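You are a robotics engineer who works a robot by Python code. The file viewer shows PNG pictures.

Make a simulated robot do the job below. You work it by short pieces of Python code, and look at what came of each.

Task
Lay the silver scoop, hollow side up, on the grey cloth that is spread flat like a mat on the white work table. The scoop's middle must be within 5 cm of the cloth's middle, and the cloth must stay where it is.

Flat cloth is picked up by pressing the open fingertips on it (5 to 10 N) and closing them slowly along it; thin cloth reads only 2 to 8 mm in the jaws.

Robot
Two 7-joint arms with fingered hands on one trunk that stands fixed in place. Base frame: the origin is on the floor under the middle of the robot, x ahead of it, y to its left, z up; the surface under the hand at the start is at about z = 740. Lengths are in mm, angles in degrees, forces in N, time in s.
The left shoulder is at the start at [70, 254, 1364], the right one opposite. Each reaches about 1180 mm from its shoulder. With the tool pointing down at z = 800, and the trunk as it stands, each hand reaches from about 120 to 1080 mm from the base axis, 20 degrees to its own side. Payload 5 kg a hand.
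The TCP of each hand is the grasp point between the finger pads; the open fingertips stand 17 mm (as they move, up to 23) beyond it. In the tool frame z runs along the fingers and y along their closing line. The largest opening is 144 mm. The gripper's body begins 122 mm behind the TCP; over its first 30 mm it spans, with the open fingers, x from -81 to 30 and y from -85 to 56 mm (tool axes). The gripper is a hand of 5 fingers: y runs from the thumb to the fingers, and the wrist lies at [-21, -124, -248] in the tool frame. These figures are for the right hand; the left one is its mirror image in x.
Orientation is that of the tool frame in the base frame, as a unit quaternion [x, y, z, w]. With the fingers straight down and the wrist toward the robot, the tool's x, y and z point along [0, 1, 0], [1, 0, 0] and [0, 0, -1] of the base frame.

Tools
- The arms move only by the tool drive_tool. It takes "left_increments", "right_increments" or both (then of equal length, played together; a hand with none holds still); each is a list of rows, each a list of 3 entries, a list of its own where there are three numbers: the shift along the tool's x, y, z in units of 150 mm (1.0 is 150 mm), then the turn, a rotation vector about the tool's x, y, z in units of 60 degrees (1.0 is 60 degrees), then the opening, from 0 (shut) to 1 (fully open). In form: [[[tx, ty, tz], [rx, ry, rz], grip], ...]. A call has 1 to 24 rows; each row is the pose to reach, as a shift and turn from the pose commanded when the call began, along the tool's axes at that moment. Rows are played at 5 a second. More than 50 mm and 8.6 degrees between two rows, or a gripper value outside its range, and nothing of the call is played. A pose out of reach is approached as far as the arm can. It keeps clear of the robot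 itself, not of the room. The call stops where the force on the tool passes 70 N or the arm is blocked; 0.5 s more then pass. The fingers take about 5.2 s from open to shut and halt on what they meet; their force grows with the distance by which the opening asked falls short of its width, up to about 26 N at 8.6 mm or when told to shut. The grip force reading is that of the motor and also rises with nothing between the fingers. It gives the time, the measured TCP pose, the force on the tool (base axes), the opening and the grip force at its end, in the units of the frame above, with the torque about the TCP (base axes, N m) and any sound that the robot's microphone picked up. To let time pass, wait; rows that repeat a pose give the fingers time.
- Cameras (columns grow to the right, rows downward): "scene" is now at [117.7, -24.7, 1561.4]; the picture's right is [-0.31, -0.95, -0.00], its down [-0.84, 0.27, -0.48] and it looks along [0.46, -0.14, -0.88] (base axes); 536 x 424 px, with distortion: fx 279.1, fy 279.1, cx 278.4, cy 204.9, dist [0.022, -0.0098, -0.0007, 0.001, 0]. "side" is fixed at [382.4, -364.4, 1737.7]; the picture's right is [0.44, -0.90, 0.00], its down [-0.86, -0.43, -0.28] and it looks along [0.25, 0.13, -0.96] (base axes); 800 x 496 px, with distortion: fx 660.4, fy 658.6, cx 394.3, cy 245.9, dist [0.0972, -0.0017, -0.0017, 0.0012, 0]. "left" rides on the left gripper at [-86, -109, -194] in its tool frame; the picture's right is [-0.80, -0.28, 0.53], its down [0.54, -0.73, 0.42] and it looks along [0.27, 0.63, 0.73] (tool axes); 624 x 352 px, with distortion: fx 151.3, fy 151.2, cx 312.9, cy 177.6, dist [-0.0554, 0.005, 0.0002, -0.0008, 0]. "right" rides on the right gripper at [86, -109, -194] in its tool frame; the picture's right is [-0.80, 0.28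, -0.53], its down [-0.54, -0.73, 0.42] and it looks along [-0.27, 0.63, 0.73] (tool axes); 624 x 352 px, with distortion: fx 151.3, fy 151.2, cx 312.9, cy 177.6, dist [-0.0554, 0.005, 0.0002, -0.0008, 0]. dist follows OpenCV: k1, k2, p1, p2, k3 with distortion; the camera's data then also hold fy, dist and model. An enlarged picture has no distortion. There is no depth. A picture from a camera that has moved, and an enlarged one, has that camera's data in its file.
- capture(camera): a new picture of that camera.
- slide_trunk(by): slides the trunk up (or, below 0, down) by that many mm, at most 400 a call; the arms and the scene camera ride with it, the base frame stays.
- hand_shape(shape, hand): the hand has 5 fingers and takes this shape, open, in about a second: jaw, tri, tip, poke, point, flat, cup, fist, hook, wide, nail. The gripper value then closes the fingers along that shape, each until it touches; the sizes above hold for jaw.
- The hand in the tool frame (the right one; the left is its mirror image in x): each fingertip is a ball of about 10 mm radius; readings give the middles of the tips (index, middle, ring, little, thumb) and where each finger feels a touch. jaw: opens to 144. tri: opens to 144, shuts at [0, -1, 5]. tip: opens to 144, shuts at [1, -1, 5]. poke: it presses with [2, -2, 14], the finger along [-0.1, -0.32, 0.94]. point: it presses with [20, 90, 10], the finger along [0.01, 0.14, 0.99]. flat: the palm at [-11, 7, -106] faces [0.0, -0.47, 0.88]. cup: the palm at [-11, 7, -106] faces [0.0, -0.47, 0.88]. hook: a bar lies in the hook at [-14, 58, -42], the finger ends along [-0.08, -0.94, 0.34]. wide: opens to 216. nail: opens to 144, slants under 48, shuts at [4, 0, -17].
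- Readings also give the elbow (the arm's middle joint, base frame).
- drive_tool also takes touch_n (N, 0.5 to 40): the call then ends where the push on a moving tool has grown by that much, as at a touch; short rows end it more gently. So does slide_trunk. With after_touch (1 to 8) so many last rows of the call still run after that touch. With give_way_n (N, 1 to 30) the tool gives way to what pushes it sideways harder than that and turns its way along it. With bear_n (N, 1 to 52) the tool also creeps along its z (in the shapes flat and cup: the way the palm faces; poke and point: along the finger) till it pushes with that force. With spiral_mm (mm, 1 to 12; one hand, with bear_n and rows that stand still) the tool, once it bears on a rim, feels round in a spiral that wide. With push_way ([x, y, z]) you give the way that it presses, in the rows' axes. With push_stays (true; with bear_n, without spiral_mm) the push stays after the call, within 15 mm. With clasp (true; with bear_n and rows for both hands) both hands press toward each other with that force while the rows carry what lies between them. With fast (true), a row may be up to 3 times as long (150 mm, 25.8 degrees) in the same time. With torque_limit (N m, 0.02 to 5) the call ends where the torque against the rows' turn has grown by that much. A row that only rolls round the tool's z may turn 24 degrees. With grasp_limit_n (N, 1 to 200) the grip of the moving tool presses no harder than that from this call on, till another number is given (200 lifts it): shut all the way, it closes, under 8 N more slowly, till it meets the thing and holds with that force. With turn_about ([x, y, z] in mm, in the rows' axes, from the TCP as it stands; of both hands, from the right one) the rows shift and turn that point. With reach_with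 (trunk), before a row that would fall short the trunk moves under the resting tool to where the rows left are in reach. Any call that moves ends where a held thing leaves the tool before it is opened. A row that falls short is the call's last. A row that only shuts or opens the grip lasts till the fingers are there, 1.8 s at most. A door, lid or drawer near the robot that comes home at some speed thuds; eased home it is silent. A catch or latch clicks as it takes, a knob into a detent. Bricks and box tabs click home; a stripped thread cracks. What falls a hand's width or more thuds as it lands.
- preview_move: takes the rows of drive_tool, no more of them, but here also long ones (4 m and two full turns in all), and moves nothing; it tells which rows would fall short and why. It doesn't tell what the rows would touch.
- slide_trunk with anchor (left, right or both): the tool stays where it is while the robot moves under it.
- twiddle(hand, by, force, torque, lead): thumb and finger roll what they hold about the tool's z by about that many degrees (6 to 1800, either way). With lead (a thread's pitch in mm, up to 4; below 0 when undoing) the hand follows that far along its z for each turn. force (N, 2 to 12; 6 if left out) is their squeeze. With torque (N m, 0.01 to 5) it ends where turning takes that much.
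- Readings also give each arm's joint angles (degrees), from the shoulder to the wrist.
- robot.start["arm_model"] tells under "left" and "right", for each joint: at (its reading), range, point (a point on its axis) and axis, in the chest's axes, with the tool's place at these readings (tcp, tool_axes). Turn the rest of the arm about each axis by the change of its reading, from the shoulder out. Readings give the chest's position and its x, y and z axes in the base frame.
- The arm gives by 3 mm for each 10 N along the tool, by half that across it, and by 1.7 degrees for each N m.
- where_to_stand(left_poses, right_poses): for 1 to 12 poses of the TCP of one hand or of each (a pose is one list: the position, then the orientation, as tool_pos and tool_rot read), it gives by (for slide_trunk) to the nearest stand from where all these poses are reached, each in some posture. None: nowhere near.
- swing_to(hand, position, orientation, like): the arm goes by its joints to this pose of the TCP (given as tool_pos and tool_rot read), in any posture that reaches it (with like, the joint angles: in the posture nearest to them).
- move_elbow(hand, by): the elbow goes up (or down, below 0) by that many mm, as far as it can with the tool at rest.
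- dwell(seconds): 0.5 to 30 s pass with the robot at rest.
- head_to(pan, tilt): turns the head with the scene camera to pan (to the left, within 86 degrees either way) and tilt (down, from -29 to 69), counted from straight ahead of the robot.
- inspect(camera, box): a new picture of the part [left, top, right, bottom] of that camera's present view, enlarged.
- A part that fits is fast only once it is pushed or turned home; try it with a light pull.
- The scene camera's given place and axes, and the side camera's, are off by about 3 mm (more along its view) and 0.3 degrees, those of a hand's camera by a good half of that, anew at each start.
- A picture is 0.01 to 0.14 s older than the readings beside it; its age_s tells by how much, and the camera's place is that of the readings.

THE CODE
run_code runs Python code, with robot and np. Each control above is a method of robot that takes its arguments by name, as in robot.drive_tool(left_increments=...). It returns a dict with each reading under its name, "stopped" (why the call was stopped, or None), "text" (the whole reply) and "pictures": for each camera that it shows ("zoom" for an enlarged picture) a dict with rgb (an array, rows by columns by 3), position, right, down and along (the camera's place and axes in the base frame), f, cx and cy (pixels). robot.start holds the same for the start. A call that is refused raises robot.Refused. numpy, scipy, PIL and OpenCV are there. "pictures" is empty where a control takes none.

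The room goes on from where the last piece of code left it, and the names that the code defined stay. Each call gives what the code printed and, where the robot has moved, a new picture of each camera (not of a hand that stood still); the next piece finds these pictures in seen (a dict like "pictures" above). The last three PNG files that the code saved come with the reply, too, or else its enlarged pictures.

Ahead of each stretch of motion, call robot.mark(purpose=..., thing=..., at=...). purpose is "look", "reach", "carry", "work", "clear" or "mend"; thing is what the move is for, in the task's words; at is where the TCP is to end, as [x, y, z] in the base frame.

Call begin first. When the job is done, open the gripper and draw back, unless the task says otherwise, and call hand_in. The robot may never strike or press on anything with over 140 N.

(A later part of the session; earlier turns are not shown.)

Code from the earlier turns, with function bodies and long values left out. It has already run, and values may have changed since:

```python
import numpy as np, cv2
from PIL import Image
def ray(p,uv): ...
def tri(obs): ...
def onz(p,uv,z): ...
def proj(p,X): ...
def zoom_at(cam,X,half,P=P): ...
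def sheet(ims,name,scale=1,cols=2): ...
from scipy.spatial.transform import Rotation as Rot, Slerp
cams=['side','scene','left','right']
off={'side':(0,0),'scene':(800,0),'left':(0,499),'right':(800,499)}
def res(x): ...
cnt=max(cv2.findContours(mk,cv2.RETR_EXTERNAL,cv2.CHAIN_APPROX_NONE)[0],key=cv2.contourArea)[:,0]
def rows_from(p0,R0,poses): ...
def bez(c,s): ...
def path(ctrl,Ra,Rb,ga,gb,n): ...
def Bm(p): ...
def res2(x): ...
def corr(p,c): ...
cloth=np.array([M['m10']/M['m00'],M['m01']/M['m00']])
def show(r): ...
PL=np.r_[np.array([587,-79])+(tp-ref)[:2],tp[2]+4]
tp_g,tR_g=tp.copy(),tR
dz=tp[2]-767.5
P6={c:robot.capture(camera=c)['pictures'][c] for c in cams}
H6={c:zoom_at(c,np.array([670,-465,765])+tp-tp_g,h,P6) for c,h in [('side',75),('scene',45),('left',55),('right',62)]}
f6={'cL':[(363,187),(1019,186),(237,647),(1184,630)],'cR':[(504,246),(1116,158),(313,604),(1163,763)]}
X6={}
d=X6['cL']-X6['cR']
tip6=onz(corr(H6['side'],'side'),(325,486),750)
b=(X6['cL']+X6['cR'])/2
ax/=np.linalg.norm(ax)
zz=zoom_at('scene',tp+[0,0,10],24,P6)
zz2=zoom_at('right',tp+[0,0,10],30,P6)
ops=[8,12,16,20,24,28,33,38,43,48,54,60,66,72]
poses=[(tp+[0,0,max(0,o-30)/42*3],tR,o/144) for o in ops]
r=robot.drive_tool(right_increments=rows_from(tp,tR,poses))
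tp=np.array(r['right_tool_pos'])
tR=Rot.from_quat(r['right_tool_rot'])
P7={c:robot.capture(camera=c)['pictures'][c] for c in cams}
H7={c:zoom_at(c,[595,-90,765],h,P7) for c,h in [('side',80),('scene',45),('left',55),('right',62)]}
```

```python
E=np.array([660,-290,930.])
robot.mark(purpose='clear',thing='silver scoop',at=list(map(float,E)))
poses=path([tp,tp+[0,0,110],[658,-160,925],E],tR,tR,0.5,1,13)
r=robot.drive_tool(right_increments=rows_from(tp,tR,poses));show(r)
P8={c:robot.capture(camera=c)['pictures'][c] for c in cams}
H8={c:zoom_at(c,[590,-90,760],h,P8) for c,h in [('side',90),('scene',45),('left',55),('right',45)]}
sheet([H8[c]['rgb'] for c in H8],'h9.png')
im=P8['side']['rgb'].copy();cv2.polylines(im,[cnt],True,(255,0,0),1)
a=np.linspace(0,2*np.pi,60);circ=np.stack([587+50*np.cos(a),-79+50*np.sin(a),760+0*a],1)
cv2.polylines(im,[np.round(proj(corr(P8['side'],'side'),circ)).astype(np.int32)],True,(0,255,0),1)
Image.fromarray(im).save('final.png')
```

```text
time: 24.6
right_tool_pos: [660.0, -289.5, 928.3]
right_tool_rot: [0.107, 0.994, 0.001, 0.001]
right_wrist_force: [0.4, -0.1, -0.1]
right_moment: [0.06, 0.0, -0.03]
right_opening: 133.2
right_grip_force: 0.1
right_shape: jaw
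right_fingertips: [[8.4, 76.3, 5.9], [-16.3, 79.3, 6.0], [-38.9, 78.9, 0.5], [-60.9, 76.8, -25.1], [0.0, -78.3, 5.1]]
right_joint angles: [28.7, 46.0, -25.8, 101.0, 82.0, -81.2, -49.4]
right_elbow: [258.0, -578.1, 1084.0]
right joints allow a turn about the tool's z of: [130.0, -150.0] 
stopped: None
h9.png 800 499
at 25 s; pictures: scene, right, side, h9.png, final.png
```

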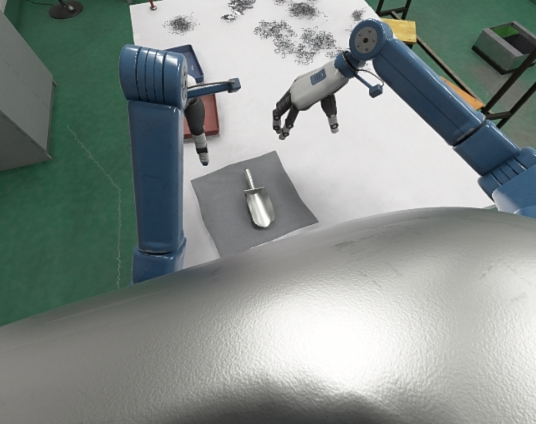

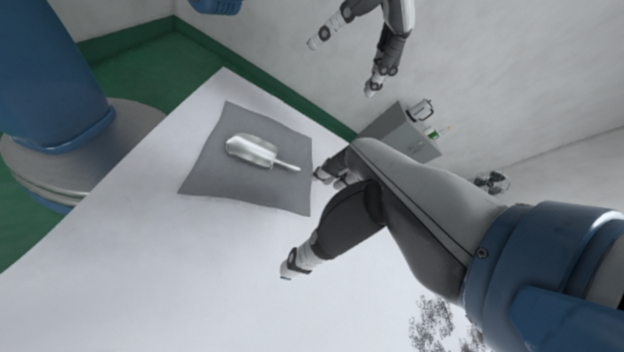

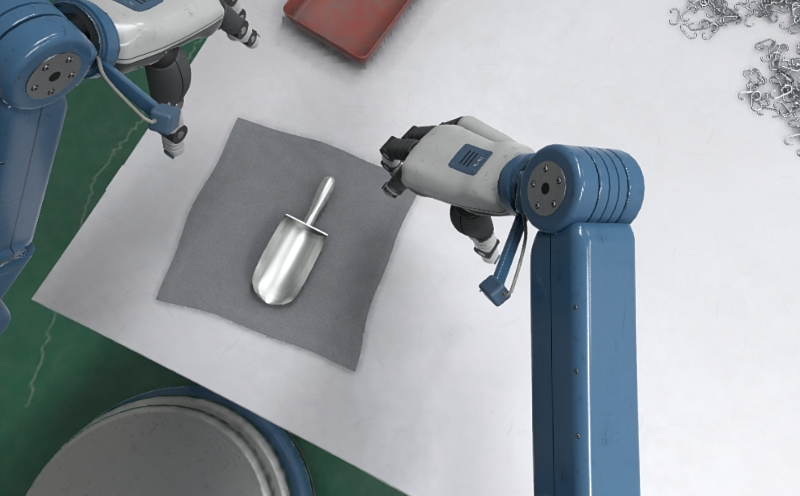

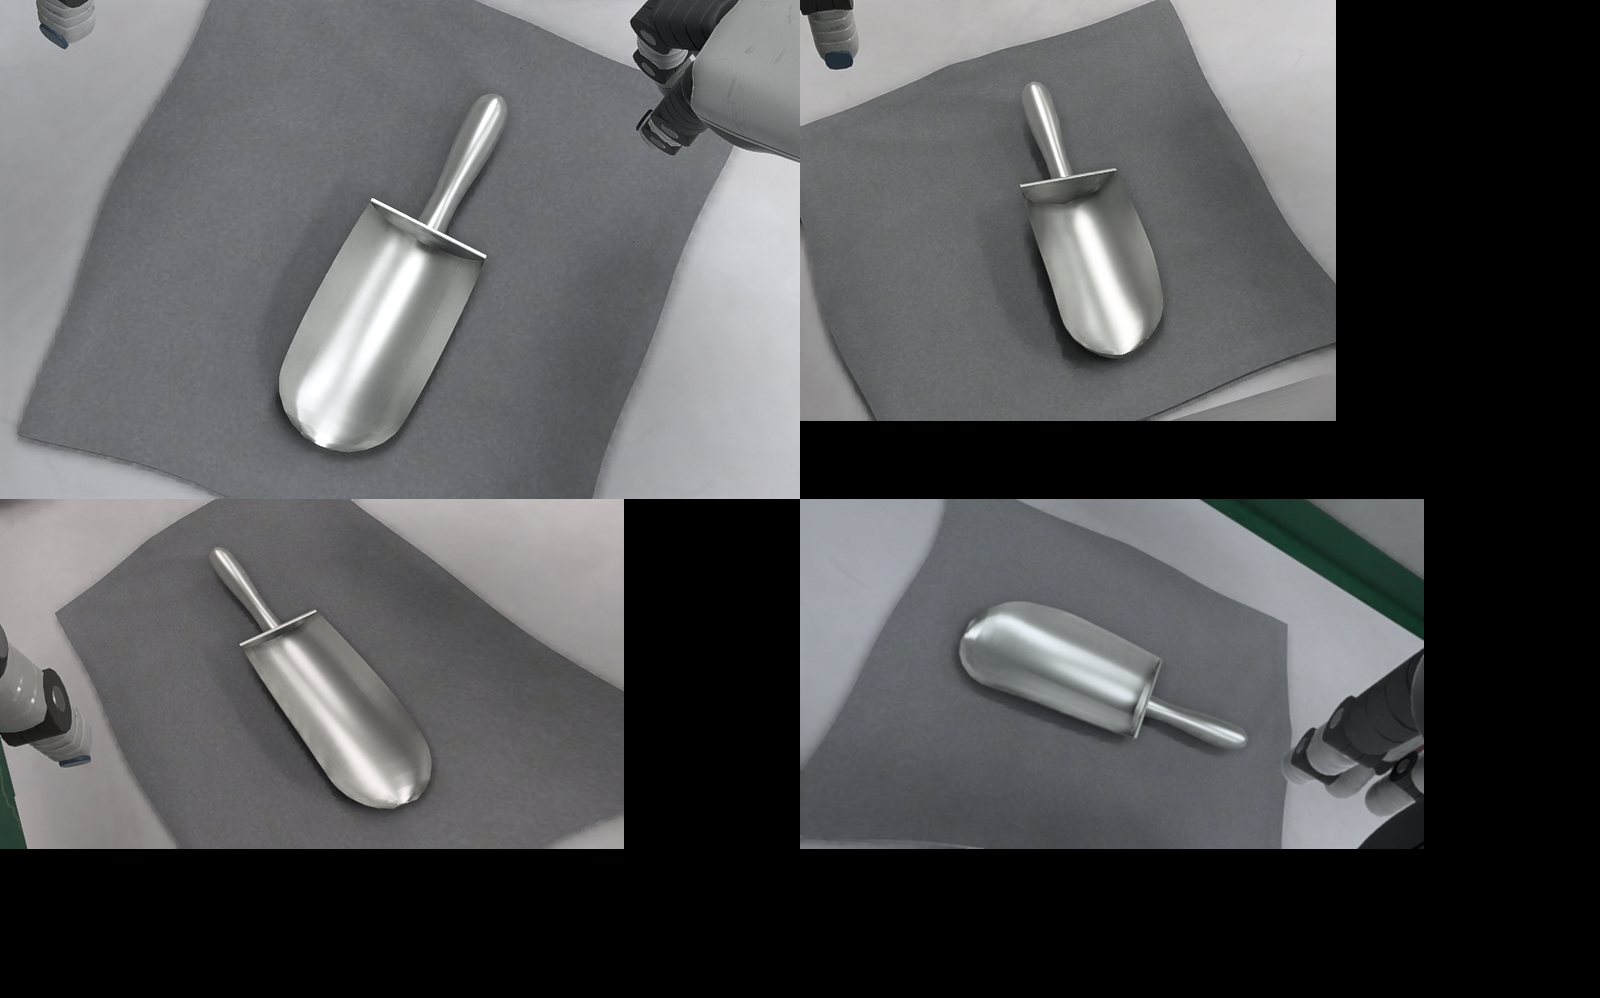

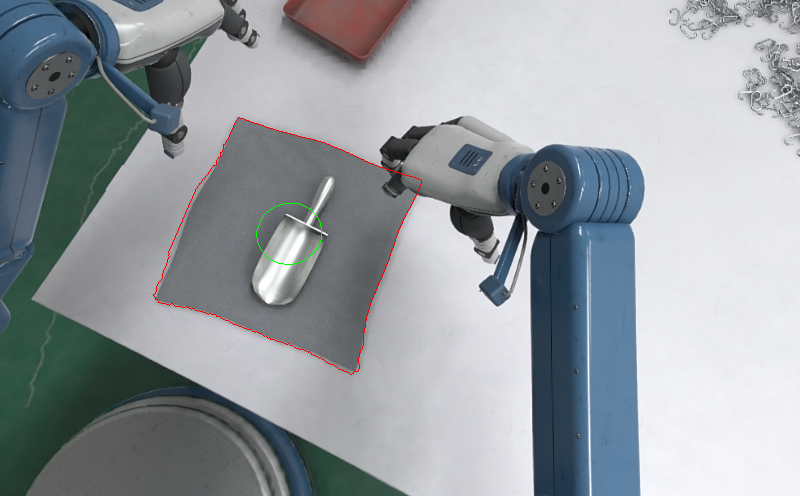

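```python
q=corr(H8['side'],'side')
a_=onz(q,(326,447),755);b_=onz(q,(498,95),765);m_=(a_+b_)/2
print(a_,b_,m_,np.linalg.norm(m_[:2]-cloth))
poly=np.array([onz(q,u,762)[:2] for u in [(372,199),(418,220),(472,105),(490,93),(508,110),(445,233),(487,257),(405,420),(380,445),(345,452),(305,435),(280,395),(283,365)]],np.float32)
M=cv2.moments(poly);c_=np.array([M['m10'],M['m01']])/M['m00'];print(c_,np.linalg.norm(c_-cloth))
```

```text
[ 477.  -105.5  755. ] [698.  -95.6 765. ] [ 587.5  -100.55  760.  ] 23.716017181797163
[562.79296835 -99.28646985] 33.247066946586614
at 25 s; pictures: none, as the robot has not moved
```

Request:
hand_in()

```text
Handed in.
```

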